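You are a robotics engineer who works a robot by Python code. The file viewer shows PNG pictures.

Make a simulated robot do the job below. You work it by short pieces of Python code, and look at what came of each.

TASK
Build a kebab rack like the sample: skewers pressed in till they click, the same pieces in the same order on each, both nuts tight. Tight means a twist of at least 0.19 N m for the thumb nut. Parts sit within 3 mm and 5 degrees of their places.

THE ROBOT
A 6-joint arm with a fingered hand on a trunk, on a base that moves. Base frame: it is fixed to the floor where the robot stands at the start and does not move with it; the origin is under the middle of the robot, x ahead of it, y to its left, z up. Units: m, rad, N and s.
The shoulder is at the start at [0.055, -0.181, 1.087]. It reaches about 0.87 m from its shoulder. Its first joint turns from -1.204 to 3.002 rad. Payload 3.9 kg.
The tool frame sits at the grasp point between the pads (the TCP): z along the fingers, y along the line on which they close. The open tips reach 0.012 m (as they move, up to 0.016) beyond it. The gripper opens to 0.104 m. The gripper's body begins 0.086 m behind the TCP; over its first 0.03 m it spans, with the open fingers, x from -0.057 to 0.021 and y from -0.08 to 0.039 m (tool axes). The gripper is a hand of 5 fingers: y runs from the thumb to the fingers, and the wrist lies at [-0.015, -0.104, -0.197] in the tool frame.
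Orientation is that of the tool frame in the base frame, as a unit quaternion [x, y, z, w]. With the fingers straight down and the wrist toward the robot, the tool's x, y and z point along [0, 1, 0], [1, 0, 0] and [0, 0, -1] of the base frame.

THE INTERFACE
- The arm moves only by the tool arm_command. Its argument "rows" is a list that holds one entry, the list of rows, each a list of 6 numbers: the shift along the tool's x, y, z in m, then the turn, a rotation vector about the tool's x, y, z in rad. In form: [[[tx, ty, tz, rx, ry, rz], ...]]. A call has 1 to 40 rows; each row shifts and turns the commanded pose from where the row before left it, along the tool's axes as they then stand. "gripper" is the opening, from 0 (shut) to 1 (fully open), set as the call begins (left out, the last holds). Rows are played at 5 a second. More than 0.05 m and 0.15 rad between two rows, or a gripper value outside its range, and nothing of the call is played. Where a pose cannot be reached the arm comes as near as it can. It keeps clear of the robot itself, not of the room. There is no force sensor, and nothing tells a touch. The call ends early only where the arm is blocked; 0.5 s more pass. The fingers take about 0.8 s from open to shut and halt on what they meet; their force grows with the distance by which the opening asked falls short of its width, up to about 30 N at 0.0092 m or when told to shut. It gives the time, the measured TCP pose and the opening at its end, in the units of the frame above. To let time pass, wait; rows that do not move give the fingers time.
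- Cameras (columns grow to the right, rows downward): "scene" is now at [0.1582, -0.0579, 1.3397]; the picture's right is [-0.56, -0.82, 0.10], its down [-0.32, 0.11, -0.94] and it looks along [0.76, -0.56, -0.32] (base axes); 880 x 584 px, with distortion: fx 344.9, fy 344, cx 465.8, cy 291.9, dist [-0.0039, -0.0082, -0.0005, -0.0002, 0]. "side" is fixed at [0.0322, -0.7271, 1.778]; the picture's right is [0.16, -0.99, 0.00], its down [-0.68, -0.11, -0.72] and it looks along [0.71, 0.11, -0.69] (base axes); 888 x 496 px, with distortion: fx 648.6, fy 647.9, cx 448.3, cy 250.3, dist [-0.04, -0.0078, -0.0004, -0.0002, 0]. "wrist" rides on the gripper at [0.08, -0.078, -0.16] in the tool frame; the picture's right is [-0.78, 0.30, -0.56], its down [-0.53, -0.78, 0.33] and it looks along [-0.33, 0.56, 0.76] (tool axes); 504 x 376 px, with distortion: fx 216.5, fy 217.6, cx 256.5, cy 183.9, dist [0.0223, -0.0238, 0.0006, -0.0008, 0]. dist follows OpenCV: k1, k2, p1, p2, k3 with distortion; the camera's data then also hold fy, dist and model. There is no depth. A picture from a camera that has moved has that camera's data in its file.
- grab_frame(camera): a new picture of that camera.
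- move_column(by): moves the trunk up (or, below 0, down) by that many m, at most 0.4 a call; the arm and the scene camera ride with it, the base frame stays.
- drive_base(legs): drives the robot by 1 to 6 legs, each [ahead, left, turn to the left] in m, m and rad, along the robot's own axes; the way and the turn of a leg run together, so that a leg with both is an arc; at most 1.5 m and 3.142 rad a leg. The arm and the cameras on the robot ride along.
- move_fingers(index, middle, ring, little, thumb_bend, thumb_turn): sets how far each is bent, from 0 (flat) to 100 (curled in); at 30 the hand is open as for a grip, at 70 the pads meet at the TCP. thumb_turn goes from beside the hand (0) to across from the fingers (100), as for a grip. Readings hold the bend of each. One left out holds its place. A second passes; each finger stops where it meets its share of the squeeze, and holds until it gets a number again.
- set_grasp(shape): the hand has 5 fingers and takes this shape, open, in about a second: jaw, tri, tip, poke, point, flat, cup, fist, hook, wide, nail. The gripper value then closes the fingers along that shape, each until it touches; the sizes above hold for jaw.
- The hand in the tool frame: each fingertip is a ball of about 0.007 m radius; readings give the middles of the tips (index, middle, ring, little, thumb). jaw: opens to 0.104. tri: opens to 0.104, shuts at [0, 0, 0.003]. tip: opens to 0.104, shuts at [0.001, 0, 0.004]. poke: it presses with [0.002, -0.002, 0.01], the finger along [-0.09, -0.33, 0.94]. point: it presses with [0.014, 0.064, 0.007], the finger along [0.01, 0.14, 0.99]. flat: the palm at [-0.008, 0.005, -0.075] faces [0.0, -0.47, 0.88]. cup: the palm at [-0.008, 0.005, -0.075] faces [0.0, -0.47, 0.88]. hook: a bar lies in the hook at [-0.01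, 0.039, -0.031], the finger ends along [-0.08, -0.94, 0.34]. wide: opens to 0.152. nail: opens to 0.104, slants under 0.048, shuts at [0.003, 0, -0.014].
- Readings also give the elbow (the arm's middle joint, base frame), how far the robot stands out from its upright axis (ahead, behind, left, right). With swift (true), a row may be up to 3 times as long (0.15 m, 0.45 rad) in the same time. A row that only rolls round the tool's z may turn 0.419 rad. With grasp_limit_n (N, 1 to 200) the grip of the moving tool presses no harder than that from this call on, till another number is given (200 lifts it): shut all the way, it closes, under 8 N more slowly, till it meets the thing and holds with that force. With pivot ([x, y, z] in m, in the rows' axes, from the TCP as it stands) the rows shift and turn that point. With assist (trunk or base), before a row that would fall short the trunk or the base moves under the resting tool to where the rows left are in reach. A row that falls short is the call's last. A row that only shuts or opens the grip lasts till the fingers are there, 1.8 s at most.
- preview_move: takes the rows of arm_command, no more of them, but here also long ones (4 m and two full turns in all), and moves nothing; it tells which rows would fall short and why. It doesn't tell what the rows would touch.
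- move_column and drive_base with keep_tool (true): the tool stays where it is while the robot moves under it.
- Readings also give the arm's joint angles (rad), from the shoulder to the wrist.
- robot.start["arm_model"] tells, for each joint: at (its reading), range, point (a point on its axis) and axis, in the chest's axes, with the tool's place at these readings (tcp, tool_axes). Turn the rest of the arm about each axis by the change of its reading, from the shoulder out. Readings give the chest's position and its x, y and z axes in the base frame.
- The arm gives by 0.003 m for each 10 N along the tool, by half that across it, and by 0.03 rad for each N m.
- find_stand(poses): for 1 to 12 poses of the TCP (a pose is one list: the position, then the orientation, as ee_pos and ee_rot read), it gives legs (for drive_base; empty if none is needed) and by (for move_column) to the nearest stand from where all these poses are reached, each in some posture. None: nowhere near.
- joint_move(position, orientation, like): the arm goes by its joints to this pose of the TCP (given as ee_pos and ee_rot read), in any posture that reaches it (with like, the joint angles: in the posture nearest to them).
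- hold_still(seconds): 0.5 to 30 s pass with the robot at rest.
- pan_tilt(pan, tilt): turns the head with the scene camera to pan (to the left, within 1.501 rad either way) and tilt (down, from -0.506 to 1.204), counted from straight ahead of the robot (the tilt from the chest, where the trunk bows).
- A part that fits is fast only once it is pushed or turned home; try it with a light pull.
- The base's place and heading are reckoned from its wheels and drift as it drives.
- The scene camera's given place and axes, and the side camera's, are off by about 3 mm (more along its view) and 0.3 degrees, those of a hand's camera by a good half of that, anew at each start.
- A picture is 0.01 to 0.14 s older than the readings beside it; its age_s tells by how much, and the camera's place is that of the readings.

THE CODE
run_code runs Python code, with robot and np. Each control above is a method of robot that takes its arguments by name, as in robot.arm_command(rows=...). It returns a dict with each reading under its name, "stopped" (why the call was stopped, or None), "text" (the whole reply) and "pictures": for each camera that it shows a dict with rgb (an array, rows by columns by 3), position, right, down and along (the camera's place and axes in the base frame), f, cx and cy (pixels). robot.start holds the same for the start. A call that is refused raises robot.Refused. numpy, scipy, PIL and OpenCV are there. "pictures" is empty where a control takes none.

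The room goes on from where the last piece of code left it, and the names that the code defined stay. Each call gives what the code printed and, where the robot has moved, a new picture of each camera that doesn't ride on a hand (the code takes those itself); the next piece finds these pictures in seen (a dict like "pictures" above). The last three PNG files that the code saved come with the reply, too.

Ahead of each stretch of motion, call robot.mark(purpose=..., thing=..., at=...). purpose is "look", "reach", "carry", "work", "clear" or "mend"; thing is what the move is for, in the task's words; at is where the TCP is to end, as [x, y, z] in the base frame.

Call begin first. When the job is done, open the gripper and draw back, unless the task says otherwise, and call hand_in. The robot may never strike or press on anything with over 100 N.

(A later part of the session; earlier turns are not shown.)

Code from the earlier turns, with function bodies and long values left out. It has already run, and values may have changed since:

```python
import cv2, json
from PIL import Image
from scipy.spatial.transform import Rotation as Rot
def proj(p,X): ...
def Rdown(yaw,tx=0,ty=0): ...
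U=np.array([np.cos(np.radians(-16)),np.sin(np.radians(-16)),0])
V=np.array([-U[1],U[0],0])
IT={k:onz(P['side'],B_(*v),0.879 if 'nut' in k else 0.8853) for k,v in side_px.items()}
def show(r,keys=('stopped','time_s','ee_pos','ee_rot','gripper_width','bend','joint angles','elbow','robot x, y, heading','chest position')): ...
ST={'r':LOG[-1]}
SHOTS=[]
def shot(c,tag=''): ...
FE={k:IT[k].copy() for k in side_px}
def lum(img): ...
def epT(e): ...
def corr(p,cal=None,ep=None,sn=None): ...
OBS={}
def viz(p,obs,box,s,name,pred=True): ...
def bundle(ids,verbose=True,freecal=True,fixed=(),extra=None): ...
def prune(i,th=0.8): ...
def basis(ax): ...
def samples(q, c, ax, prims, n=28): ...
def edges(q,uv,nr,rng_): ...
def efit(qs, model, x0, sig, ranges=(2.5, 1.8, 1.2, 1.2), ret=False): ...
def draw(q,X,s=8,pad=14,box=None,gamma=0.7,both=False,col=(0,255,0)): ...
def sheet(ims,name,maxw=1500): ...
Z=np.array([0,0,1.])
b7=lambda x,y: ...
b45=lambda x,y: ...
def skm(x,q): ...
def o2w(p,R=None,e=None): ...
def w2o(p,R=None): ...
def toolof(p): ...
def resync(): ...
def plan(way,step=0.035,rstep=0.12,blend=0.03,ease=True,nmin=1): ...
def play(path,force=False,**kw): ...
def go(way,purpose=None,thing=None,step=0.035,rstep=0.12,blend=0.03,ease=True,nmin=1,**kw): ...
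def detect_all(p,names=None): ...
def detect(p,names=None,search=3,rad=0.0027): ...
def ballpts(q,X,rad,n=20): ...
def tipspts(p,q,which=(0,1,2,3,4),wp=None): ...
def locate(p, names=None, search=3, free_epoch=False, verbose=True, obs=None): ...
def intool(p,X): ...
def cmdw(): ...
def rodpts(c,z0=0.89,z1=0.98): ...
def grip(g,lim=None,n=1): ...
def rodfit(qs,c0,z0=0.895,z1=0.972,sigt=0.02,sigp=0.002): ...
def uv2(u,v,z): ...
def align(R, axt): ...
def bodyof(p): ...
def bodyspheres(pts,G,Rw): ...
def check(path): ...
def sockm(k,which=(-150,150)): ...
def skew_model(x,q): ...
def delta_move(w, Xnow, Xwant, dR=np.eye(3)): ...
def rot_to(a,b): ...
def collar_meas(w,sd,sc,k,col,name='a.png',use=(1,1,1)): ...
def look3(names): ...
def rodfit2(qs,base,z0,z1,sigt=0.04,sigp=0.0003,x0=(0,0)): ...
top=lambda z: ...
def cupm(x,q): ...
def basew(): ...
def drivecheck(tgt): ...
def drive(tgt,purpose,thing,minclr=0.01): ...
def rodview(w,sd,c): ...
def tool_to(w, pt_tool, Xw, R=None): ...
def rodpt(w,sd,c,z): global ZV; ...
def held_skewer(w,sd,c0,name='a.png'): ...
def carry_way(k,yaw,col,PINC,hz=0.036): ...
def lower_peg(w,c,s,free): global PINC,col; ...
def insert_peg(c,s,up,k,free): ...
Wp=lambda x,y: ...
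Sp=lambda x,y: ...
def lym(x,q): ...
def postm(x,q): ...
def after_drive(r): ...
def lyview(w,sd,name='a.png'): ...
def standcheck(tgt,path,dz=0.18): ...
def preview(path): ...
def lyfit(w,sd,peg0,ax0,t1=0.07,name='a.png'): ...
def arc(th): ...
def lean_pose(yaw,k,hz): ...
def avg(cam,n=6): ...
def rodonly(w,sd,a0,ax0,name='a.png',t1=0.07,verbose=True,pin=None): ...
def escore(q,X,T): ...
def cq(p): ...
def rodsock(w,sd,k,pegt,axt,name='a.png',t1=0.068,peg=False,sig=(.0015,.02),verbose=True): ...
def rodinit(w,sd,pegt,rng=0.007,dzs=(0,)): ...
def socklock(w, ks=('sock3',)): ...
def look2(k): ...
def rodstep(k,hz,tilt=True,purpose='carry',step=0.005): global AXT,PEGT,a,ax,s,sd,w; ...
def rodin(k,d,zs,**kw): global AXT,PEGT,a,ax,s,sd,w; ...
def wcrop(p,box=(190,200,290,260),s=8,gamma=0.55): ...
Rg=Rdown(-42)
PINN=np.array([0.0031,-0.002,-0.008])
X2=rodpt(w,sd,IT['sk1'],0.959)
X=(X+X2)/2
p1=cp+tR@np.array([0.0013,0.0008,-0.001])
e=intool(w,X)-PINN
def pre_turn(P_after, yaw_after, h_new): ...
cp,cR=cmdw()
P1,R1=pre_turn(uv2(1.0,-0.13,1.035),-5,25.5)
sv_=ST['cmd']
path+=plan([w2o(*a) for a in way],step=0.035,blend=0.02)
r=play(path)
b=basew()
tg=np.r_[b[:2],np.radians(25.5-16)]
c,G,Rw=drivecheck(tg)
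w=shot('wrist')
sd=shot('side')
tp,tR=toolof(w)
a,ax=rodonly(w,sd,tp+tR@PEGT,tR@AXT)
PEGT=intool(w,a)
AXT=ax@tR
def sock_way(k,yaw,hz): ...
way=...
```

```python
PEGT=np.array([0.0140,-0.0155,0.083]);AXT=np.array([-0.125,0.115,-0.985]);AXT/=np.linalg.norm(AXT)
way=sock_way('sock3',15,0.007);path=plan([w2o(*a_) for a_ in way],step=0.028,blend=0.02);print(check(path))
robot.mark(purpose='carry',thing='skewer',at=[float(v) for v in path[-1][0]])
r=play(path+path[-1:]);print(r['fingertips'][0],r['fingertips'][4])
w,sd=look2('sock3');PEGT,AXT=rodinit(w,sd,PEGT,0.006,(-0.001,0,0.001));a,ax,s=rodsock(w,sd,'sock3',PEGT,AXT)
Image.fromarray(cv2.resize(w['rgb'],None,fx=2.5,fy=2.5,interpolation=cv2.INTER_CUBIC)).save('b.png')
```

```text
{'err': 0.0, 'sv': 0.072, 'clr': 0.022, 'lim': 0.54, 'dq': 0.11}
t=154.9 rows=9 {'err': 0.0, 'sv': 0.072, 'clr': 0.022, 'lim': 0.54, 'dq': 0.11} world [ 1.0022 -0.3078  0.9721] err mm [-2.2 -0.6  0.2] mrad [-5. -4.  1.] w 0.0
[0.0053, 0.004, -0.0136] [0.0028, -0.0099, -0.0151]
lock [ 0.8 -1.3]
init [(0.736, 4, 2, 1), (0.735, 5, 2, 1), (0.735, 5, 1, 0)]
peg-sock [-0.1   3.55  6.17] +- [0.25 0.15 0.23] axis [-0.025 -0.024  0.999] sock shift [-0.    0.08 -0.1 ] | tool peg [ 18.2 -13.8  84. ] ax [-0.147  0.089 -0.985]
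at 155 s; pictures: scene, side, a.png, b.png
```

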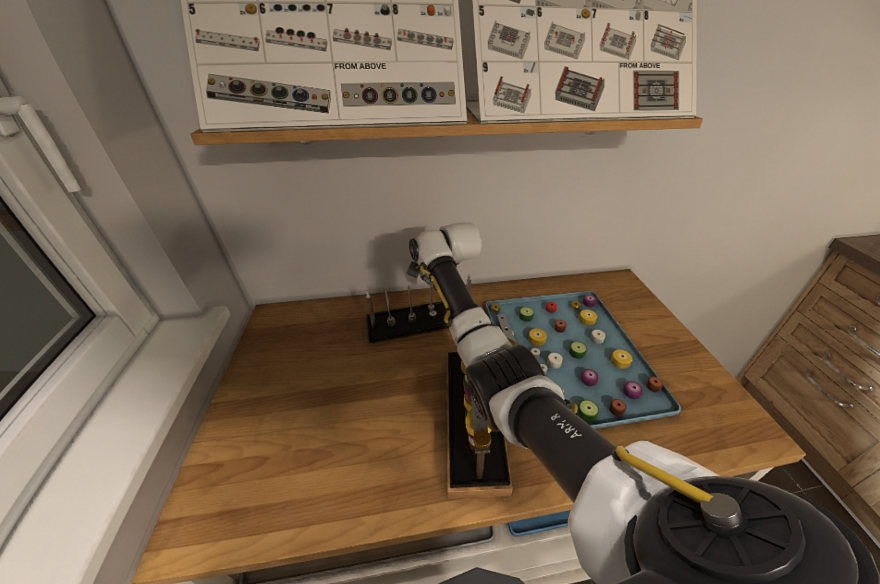

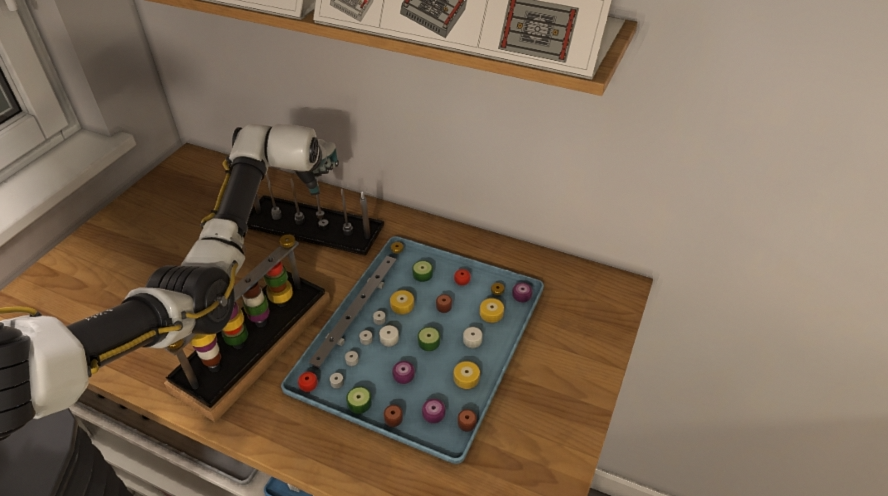

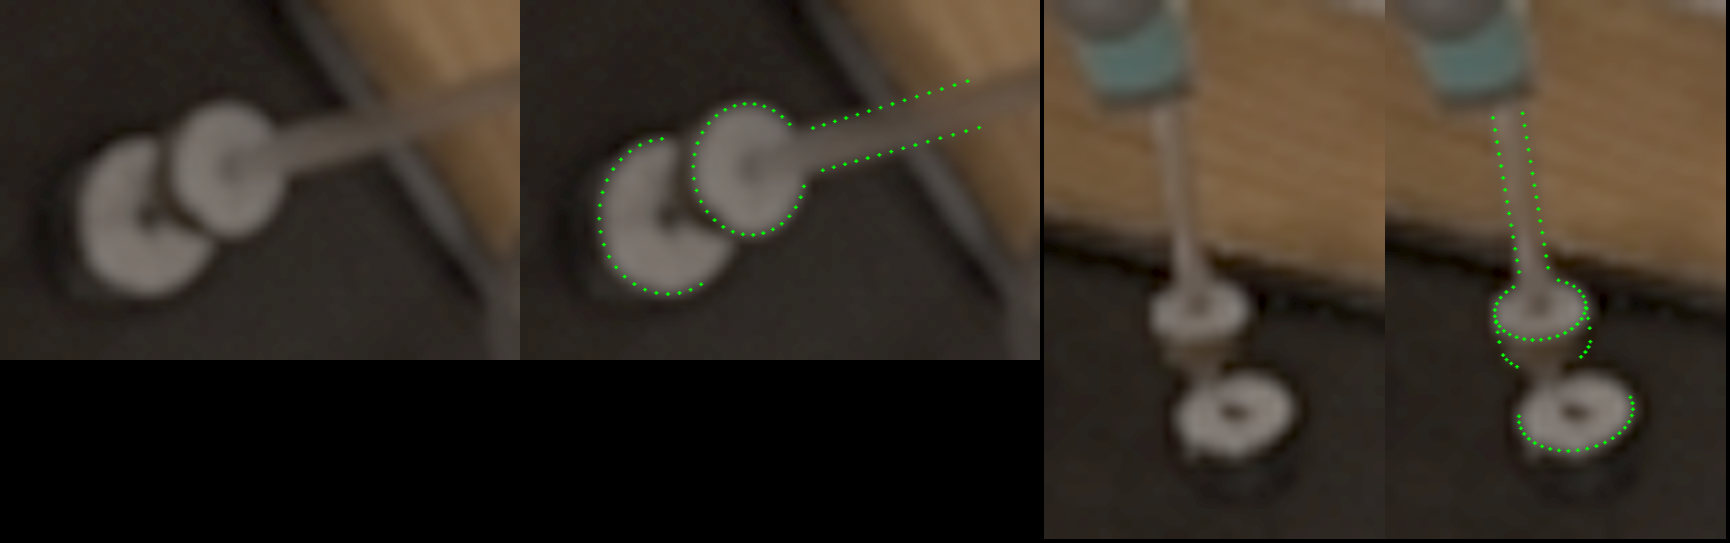

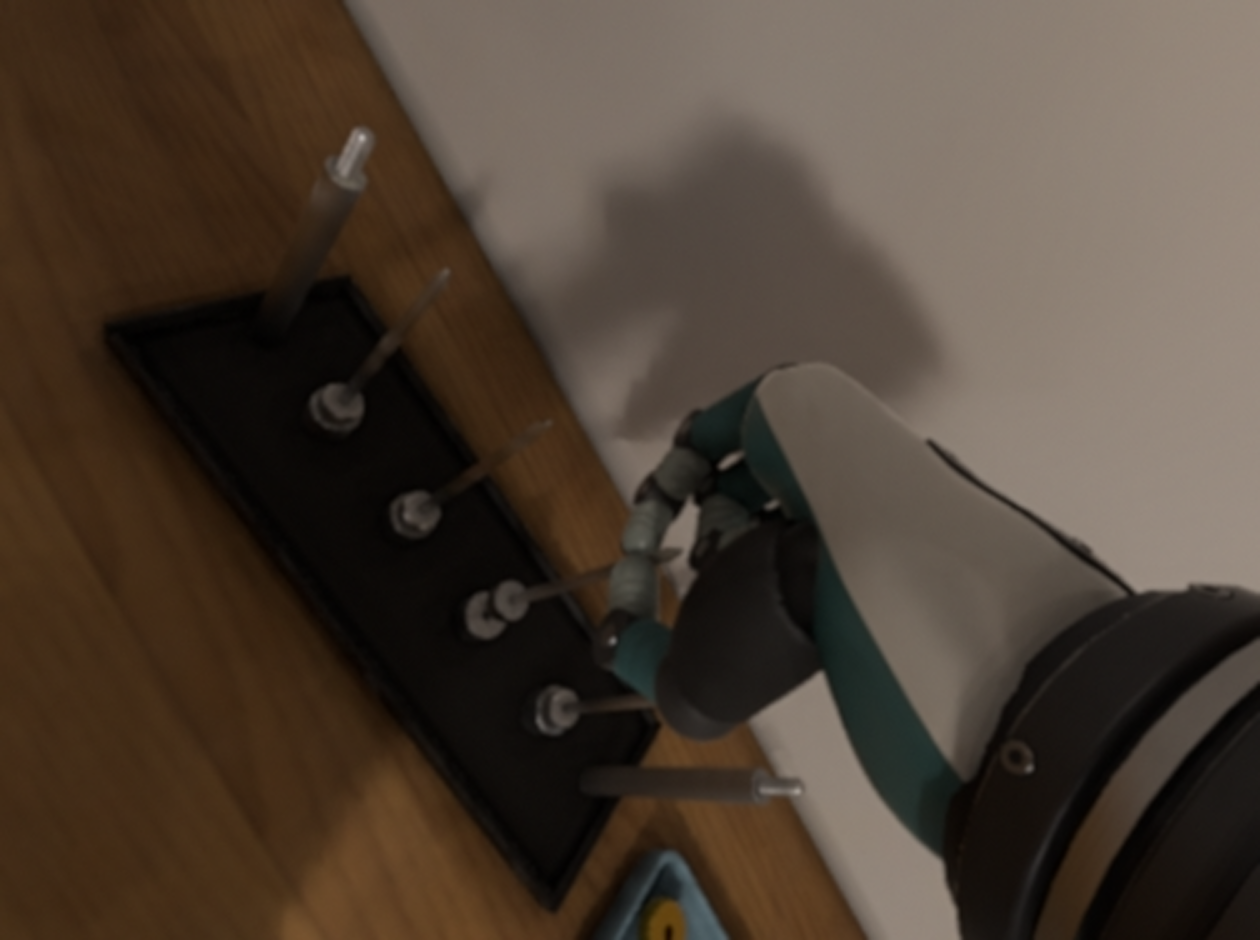

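```python
rodstep('sock3',0.0018,tilt=False)
```

```text
t=155.8 rows=4 {'err': 0.0, 'sv': 0.071, 'clr': 0.023, 'lim': 0.67, 'dq': 0.04} world [ 1.0038 -0.311   0.967 ] err mm [-0.7 -0.2 -0.5] mrad [-5. -4.  1.] w 0.0
[0.0046, 0.0047, -0.0145] [0.0033, -0.0104, -0.0144]
lock [1.7 0.1]
init [(0.722, -1, 3, 0), (0.722, -1, 2, -1), (0.717, -2, 3, 1)]
peg-sock [ 3.52 -0.09  1.67] +- [0.28 0.16 0.24] axis [-0.046 -0.034  0.998] sock shift [-0.12 -0.02 -0.05] | tool peg [ 17. -11.  84.] ax [-0.15   0.067 -0.986]
at 156 s; pictures: scene, side, a.png
```

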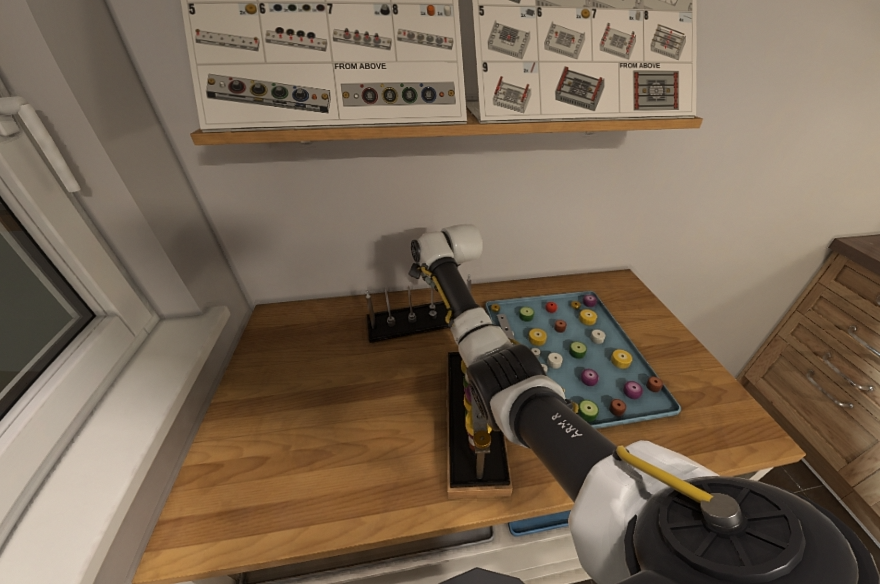

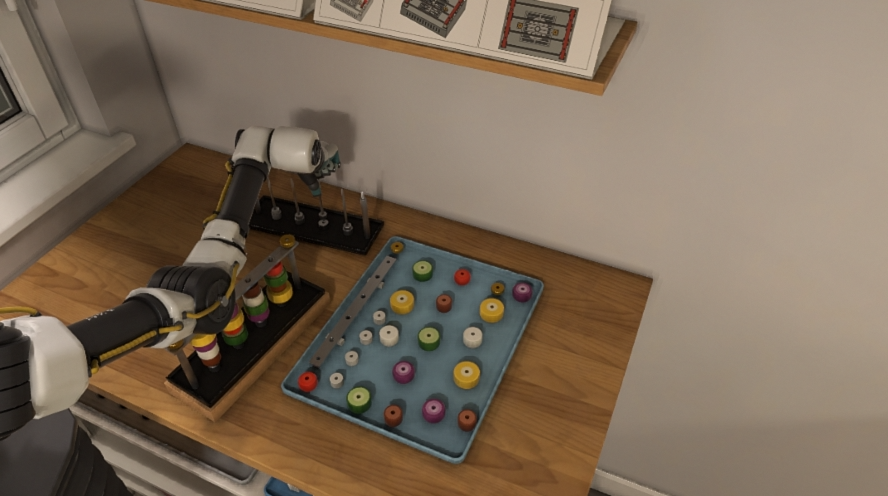

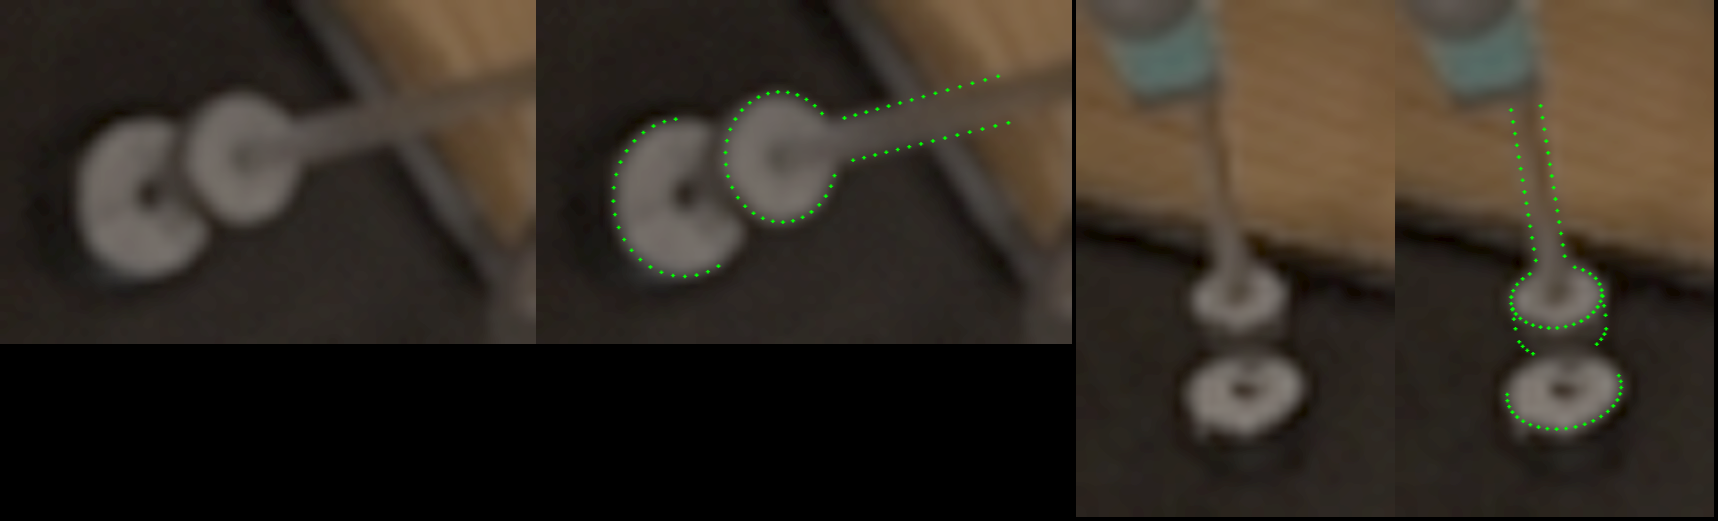

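```python
rodstep('sock3',0.0015,tilt=False)
```

```text
t=156.6 rows=3 {'err': 0.0, 'sv': 0.072, 'clr': 0.019, 'lim': 0.68, 'dq': 0.02} world [ 1.0002 -0.3111  0.9667] err mm [-0.8 -0.4 -0.6] mrad [-6. -6. -1.] w 0.0
[0.0046, 0.0047, -0.0145] [0.0033, -0.0104, -0.0144]
lock [-0.6 -0.1]
init [(0.717, 1, 0, 0), (0.713, 1, -1, -1), (0.71, 1, 0, 1)]
peg-sock [0.2  0.09 1.76] +- [0.28 0.17 0.26] axis [-0.046 -0.039  0.998] sock shift [-0.1   0.02 -0.1 ] | tool peg [ 18.1 -11.3  83.4] ax [-0.157  0.065 -0.986]
at 157 s; pictures: scene, side, a.png
```

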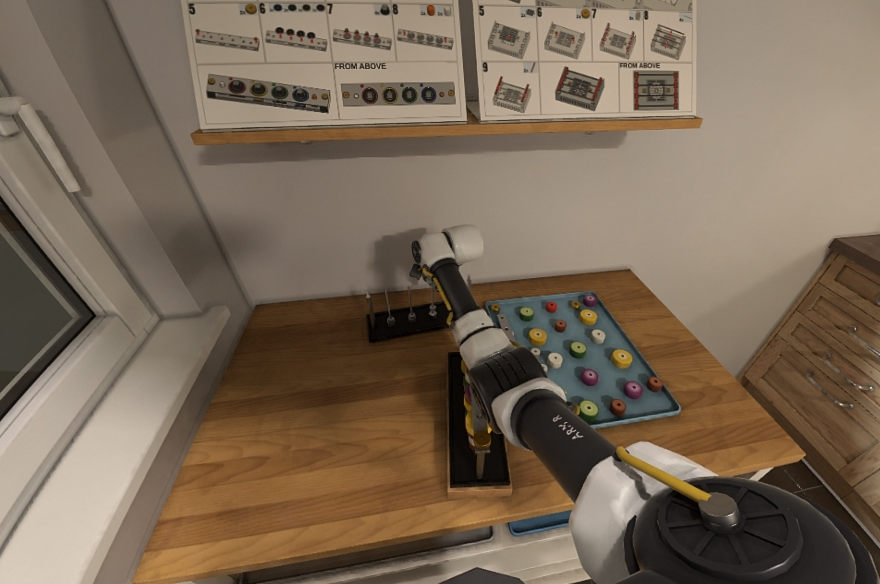

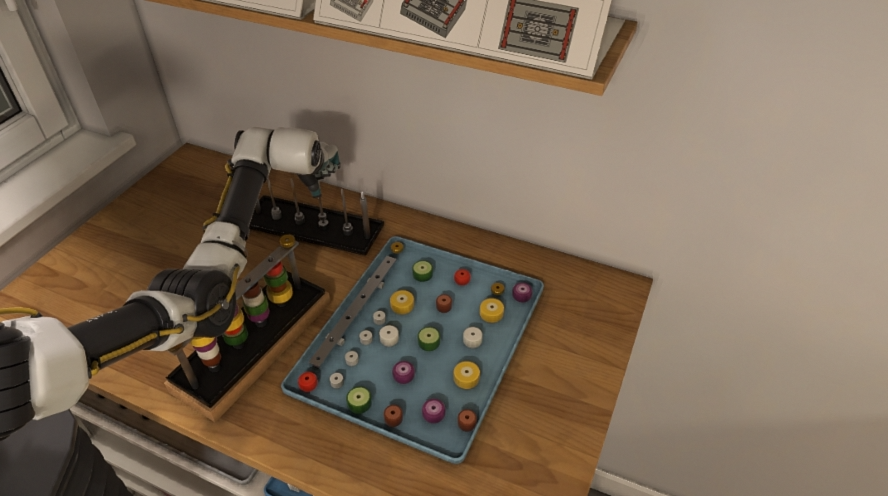

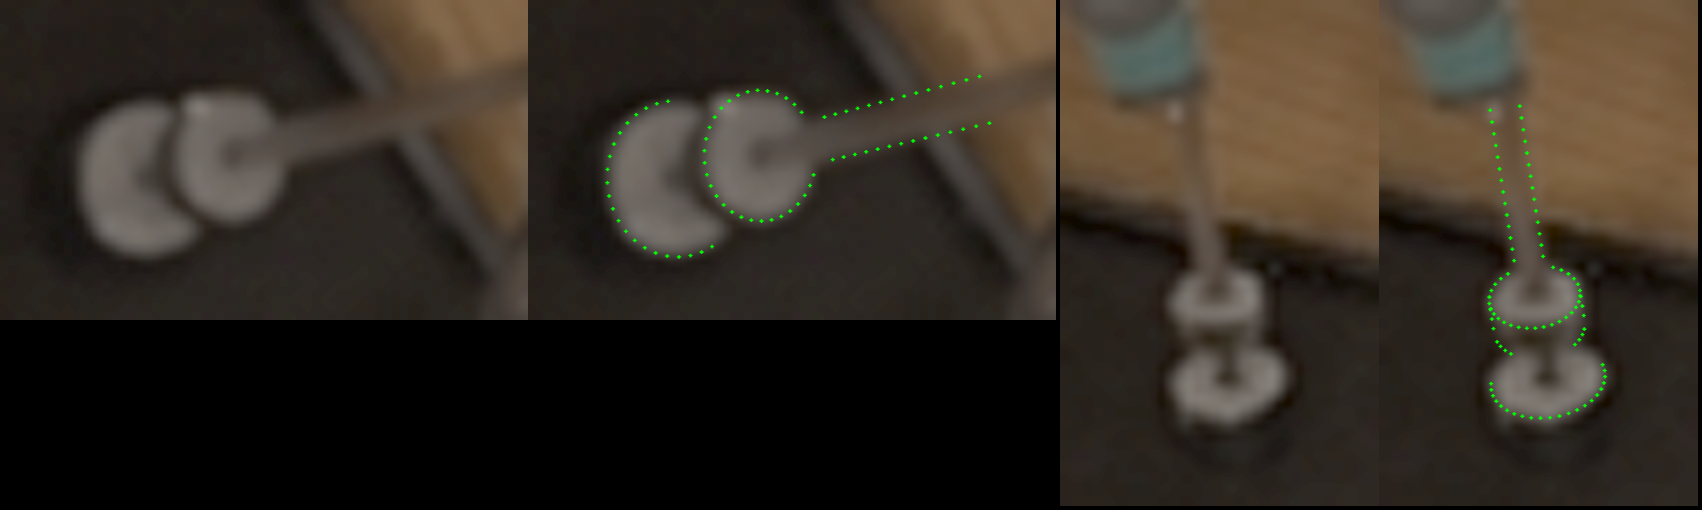

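```python
rodin('sock3',[0.0,-0.0001,0],(0.001,0.0026,0.0044))
```

```text
t=157.6 rows=3 {'err': 0.0, 'sv': 0.073, 'clr': 0.018, 'lim': 0.68, 'dq': 0.03} world [ 1.0001 -0.3117  0.9613] err mm [-0.9 -0.9 -1.6] mrad [-4. -2.  1.] w 0.0
[0.0046, 0.0047, -0.0145] [0.0033, -0.0104, -0.0144]
lock [-0.3  0.8]
init [(0.734, -1, 0, -1), (0.727, -1, 1, 0), (0.726, -1, 0, 0)]
peg-sock [-0.16  0.48 -2.76] +- [0.28 0.17 0.25] axis [-0.036 -0.036  0.999] sock shift [-0.11  0.01 -0.06] | tool peg [ 17.4 -11.4  82.4] ax [-0.154  0.073 -0.985]
at 158 s; pictures: scene, side, a.png
```

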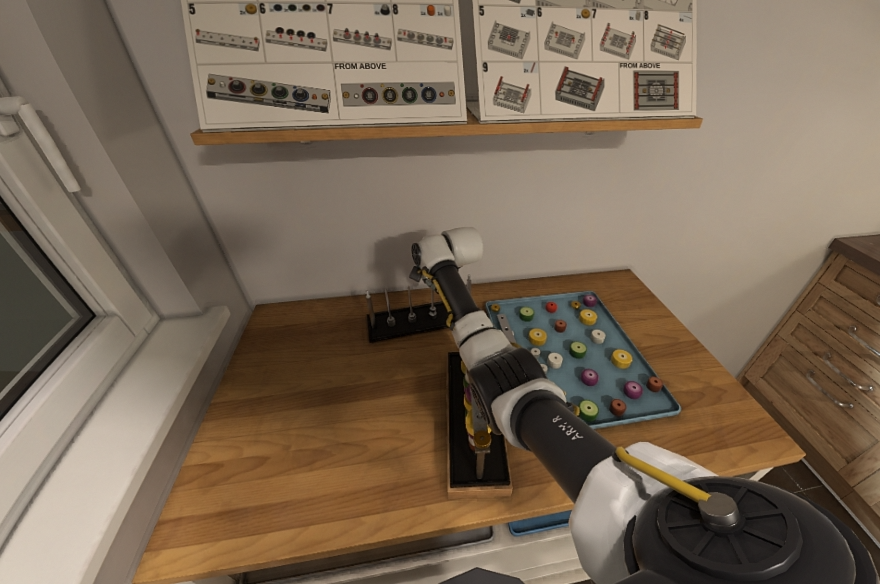

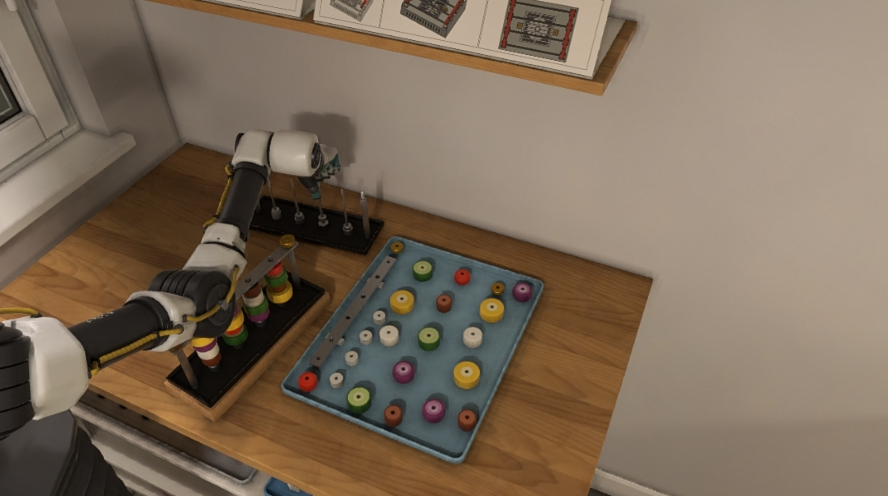

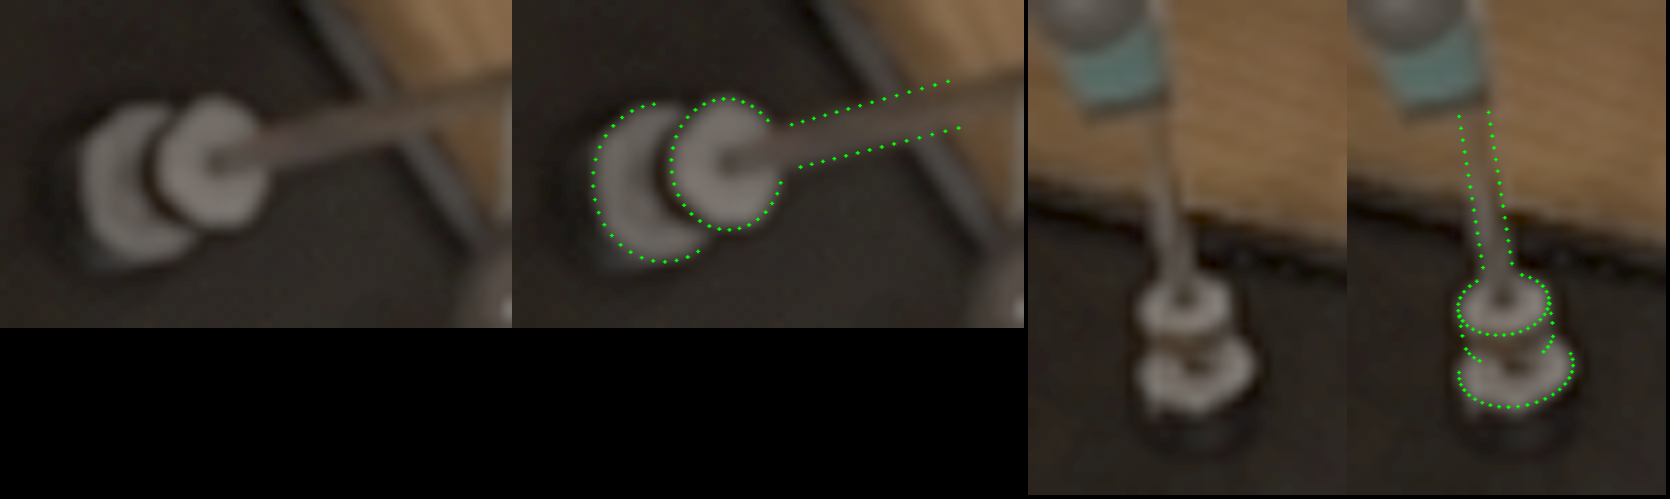

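```python
cp,cR=cmdw();d=np.array([0.0025,0.0031,0])
robot.mark(purpose='work',thing='skewer',at=[float(v) for v in w2o(cp+d-[0,0,0.016])])
r=play([w2o(cp+d*f-[0,0,z],cR) for f,z in ((0.35,0.001),(0.7,0.003),(0.95,0.0055),(1,0.008))]);print(r['fingertips'][0],r['fingertips'][4])
ft=np.array(r['fingertips'])
if ft[0,1]-ft[4,1]>0.013:
    cp,cR=cmdw();r=play([w2o(cp-[0,0,z],cR) for z in (0.0005,0.002,0.004,0.006,0.008)],gripper=0,grasp_limit_n=9);print(r['fingertips'][0],r['fingertips'][4])
w,sd=look2('sock3');tp,tR=toolof(w)
a,ax,s=rodsock(w,sd,'sock3',intool(w,FE['sock3']-[0,0,0.0115]),Z@tR)
Image.fromarray(wcrop(w,(180,190,300,270),9)).save('b.png')
```

```text
t=158.8 rows=4 {'err': 0.0, 'sv': 0.07, 'clr': 0.018, 'lim': 0.67, 'dq': 0.03} world [ 1.0025 -0.3077  0.9542] err mm [-0.9  0.  -0.7] mrad [-4. -2.  1.] w 0.0
[0.0046, 0.0047, -0.0145] [0.0033, -0.0104, -0.0144]
t=160.3 rows=5 {'err': 0.0, 'sv': 0.069, 'clr': 0.016, 'lim': 0.66, 'dq': 0.02} world [ 1.0033 -0.3072  0.9499] err mm [-0.1  0.5  3. ] mrad [-5. -4. -1.] w 0.0
[0.0046, 0.0054, -0.0129] [0.0019, -0.0105, -0.0162]
lock [-0.1 -0.6]
peg-sock [  0.4    0.07 -12.16] +- [0.28 0.18 0.25] axis [-0.013  0.003  1.   ] sock shift [-0.1   0.07 -0.16] | tool peg [ 13.9 -14.6  81. ] ax [-0.124  0.108 -0.986]
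at 160 s; pictures: scene, side, a.png, b.png
```

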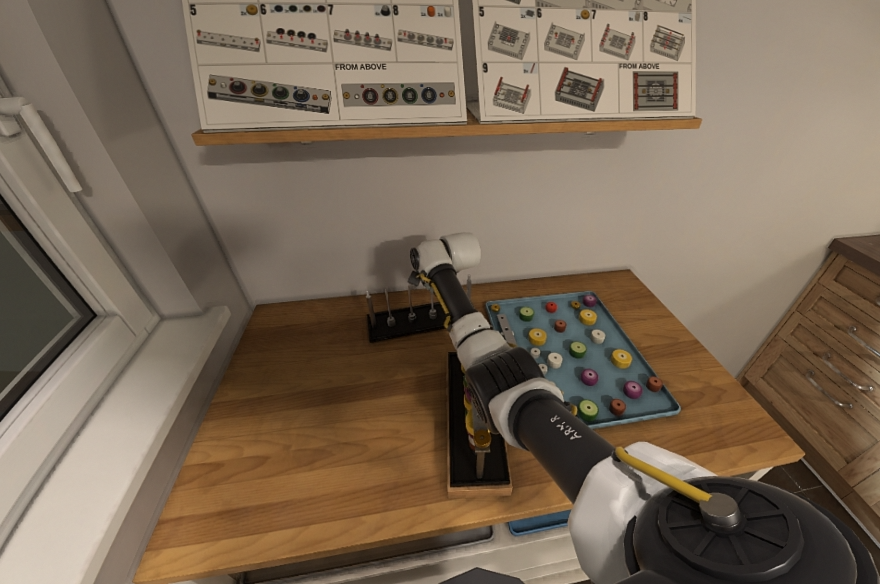

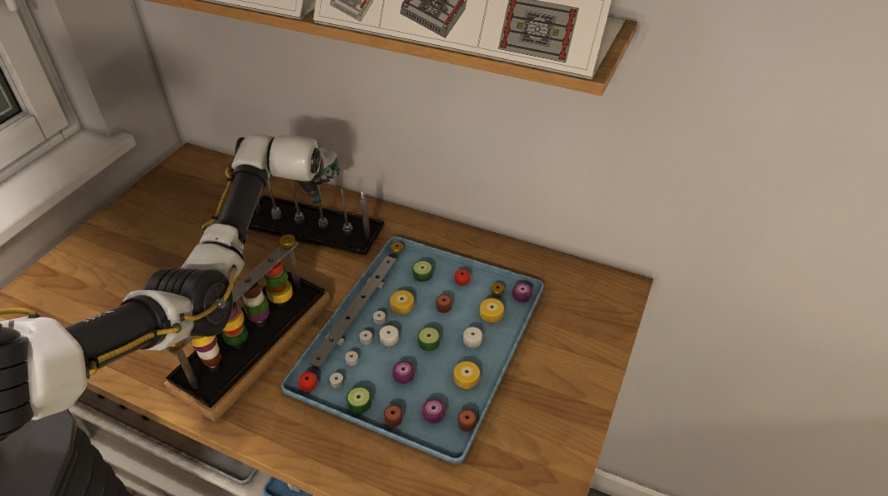

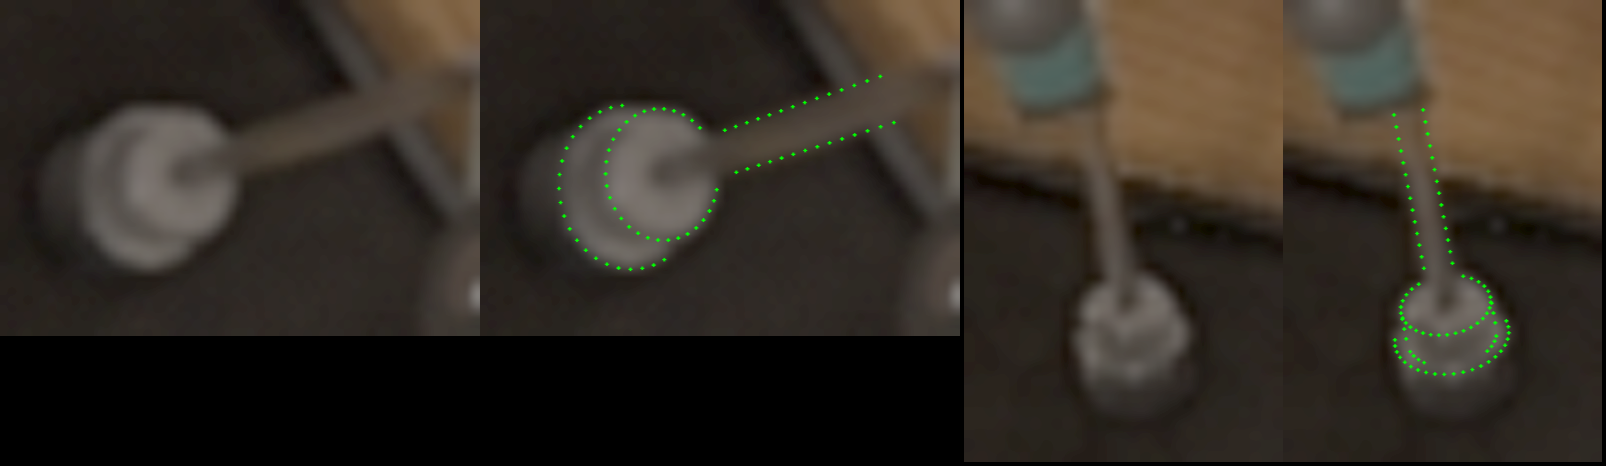

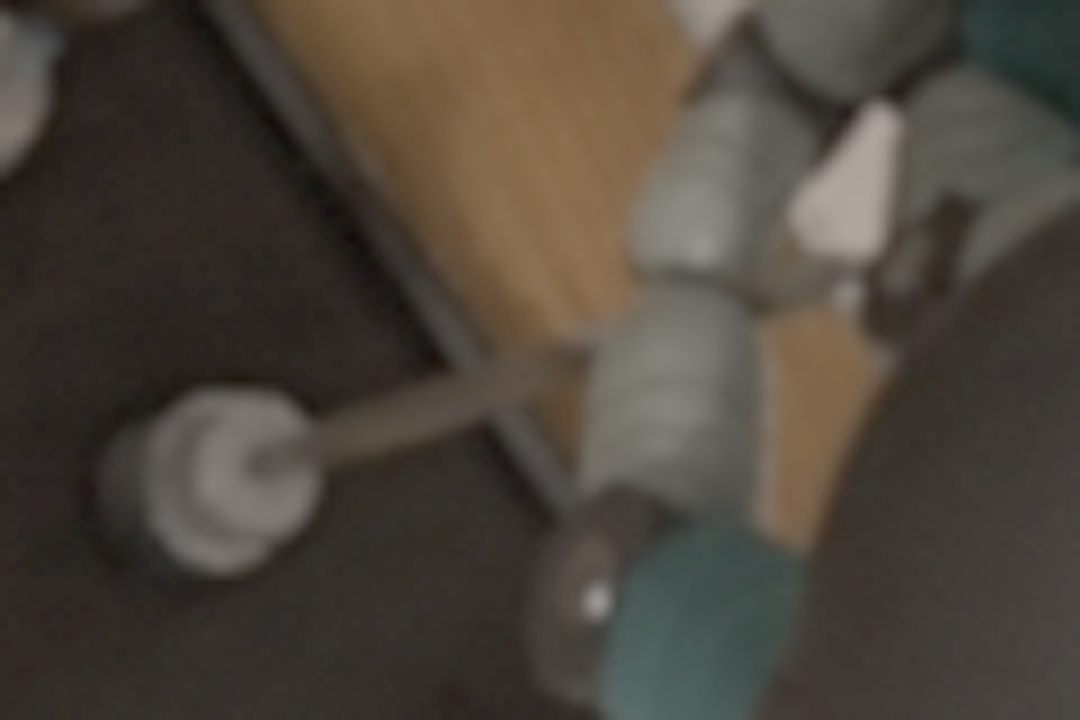

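```python
cp,cR=cmdw()
robot.mark(purpose='work',thing='skewer',at=[float(v) for v in w2o(cp+[0,0,0.012])])
r=play([w2o(cp+[0,0,z],cR) for z in (0.003,0.007,0.010,0.012)],gripper=0,grasp_limit_n=5);print(r['fingertips'][0],r['fingertips'][4])
w,sd=look2('sock3');tp,tR=toolof(w)
a,ax,s=rodsock(w,sd,'sock3',intool(w,FE['sock3']-[0,0,0.0115]),Z@tR)
```

```text
t=161.6 rows=4 {'err': 0.0, 'sv': 0.067, 'clr': 0.02, 'lim': 0.66, 'dq': 0.04} world [ 1.0022 -0.3095  0.9552] err mm [-1.2 -1.8 -3.7] mrad [-4.  0. -2.] w 0.0
[0.0046, 0.0054, -0.0129] [0.0023, -0.01, -0.0146]
lock [0.1 0.2]
peg-sock [ -0.08  -0.14 -11.86] +- [0.28 0.17 0.25] axis [-0.008  0.001  1.   ] sock shift [-0.05  0.18 -0.25] | tool peg [ 15.2 -14.7  86.6] ax [-0.125  0.107 -0.986]
at 162 s; pictures: scene, side, a.png
```

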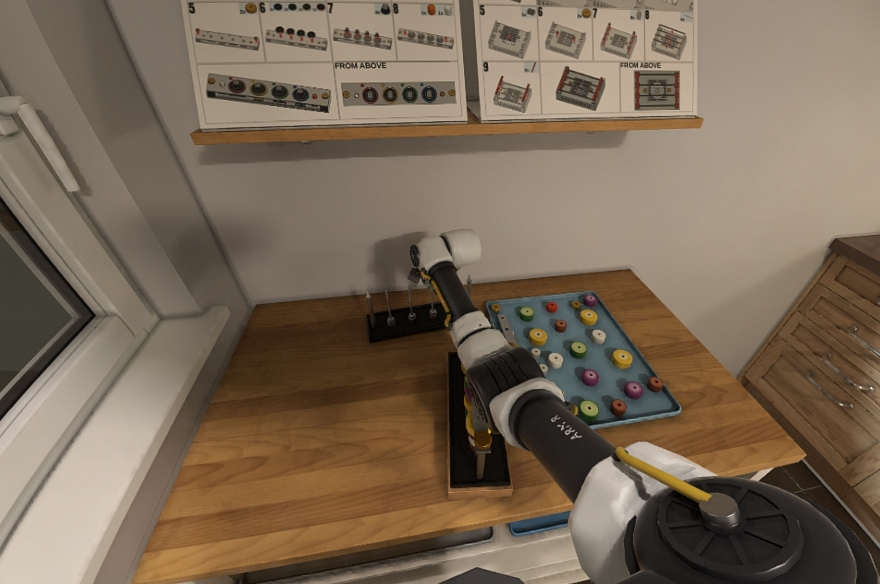

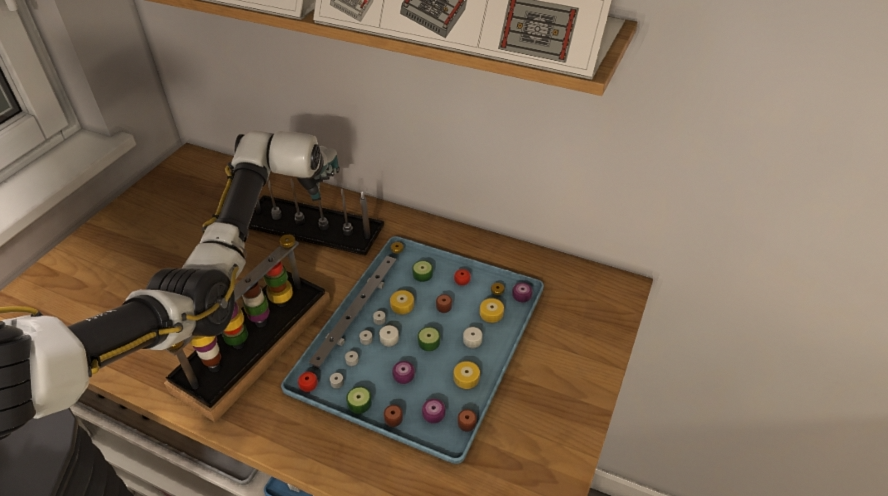

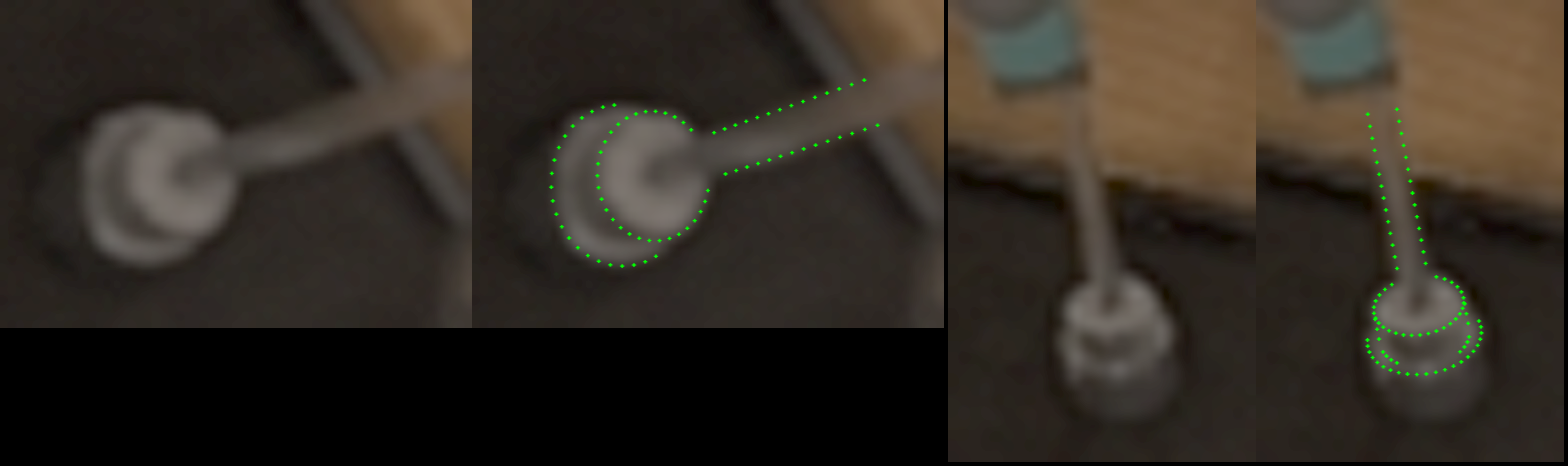

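```python
FULL=['sock1','sock2','sock3','sock4']
PCS=['redN','redF','greenN','greenM','greenF','brownN','brownR','brownF','purpleN','purpleM','purpleF','yellowN','yellowL','yellowF','whiteL','whiteR']
def kind(n): return n[:-1]
SH={'red':[.0135,.010,.005,.009],'purple':[.015,.010,.005,.009],'green':[.0165,.010,.001,.001],'brown':[.012,.010,.002,.002],'yellow':[.019,.010,.003,.003],'white':[.015,.010,.002,.002]}
def sil(q,c,ax,sh,n=36,ns=3):
    # silhouette of a rounded cylinder, centre c
    R,h,a,b=sh;ax=ax/np.linalg.norm(ax);v=q['position']-c;cz=v@ax;v=v-ax*cz;d=np.linalg.norm(v);f=v/d;s=np.cross(ax,f)
    t0=np.arccos(min(.95,R/d));m=n//2
    th=np.r_[np.linspace(-t0+.06,t0-.06,m),np.linspace(t0+.06,2*np.pi-t0-.06,m)];sg=np.r_[-np.ones(m),np.ones(m)]
    r=np.full(len(th),R);z=sg*h
    for it in range(2):
        nr=np.abs(cz-z);nz=-(d*np.cos(th)-r)*np.sign(cz-z);k=np.sqrt(a*a*nr*nr+b*b*nz*nz)+1e-12
        r=R-a+a*a*nr/k;z=sg*(h-b)+b*b*nz/k
    er=np.cos(th)[:,None]*f+np.sin(th)[:,None]*s;P=c+er*r[:,None]+ax*z[:,None];N=er*nr[:,None]+ax*nz[:,None]
    if h-b>0.003:
        for sg_ in(1,-1):
            e=np.cos(t0)*f+sg_*np.sin(t0)*s;zz=np.linspace(-.6,.6,ns)[:,None]*(h-b);P=np.vstack([P,c+e*R+ax*zz]);N=np.vstack([N,np.tile(e,(ns,1))])
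    T=np.cross(N,P-q['position']);T/=np.linalg.norm(T,axis=1)[:,None];return P,T
ws=[p for p in SHOTS if p['cam']=='wrist' and len(OBS.get(p['i'],{}))>=8]
print([p['i'] for p in ws])
def best_views(n,k=4):
    c=[(np.linalg.norm(corr(p)['position']-FE[n]),p['i']) for p in ws if n in OBS[p['i']]];c.sort();out=[]
    for d,i in c:
        if all(np.linalg.norm(corr(SHOTS[i])['position']-corr(SHOTS[j])['position'])>0.03 for j in out): out.append(i)
    return out[:k]
ims=[]
for n in ['redN','redF','purpleM','greenF','brownF','yellowL','whiteL']:
    for i in best_views(n,3):
        q=corr(SHOTS[i]);P,T=sil(q,FE[n]-[0,0,.01],Z,SH[kind(n)]);uv=proj(q,P);s_=max(3,int(150/np.ptp(uv,axis=0).max()));ims.append(draw(q,P,s_,5,both=True))
sheet(ims,'a.png',1900)
print({n:FE[n][2].round(4) for n in PCS})
```

```text
[4, 5, 6, 7, 9, 11, 13, 15, 17, 19, 21, 23, 25, 62, 64, 66, 68, 147, 150, 152, 154, 156, 158, 160, 161, 163, 186, 188, 190, 194]
{'redN': np.float64(0.8852), 'redF': np.float64(0.8852), 'greenN': np.float64(0.8851), 'greenM': np.float64(0.885), 'greenF': np.float64(0.8852), 'brownN': np.float64(0.8851), 'brownR': np.float64(0.885), 'brownF': np.float64(0.8851), 'purpleN': np.float64(0.8851), 'purpleM': np.float64(0.885), 'purpleF': np.float64(0.8851), 'yellowN': np.float64(0.8849), 'yellowL': np.float64(0.8851), 'yellowF': np.float64(0.885), 'whiteL': np.float64(0.8851), 'whiteR': np.float64(0.8851)}
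at 162 s; pictures: a.png
```

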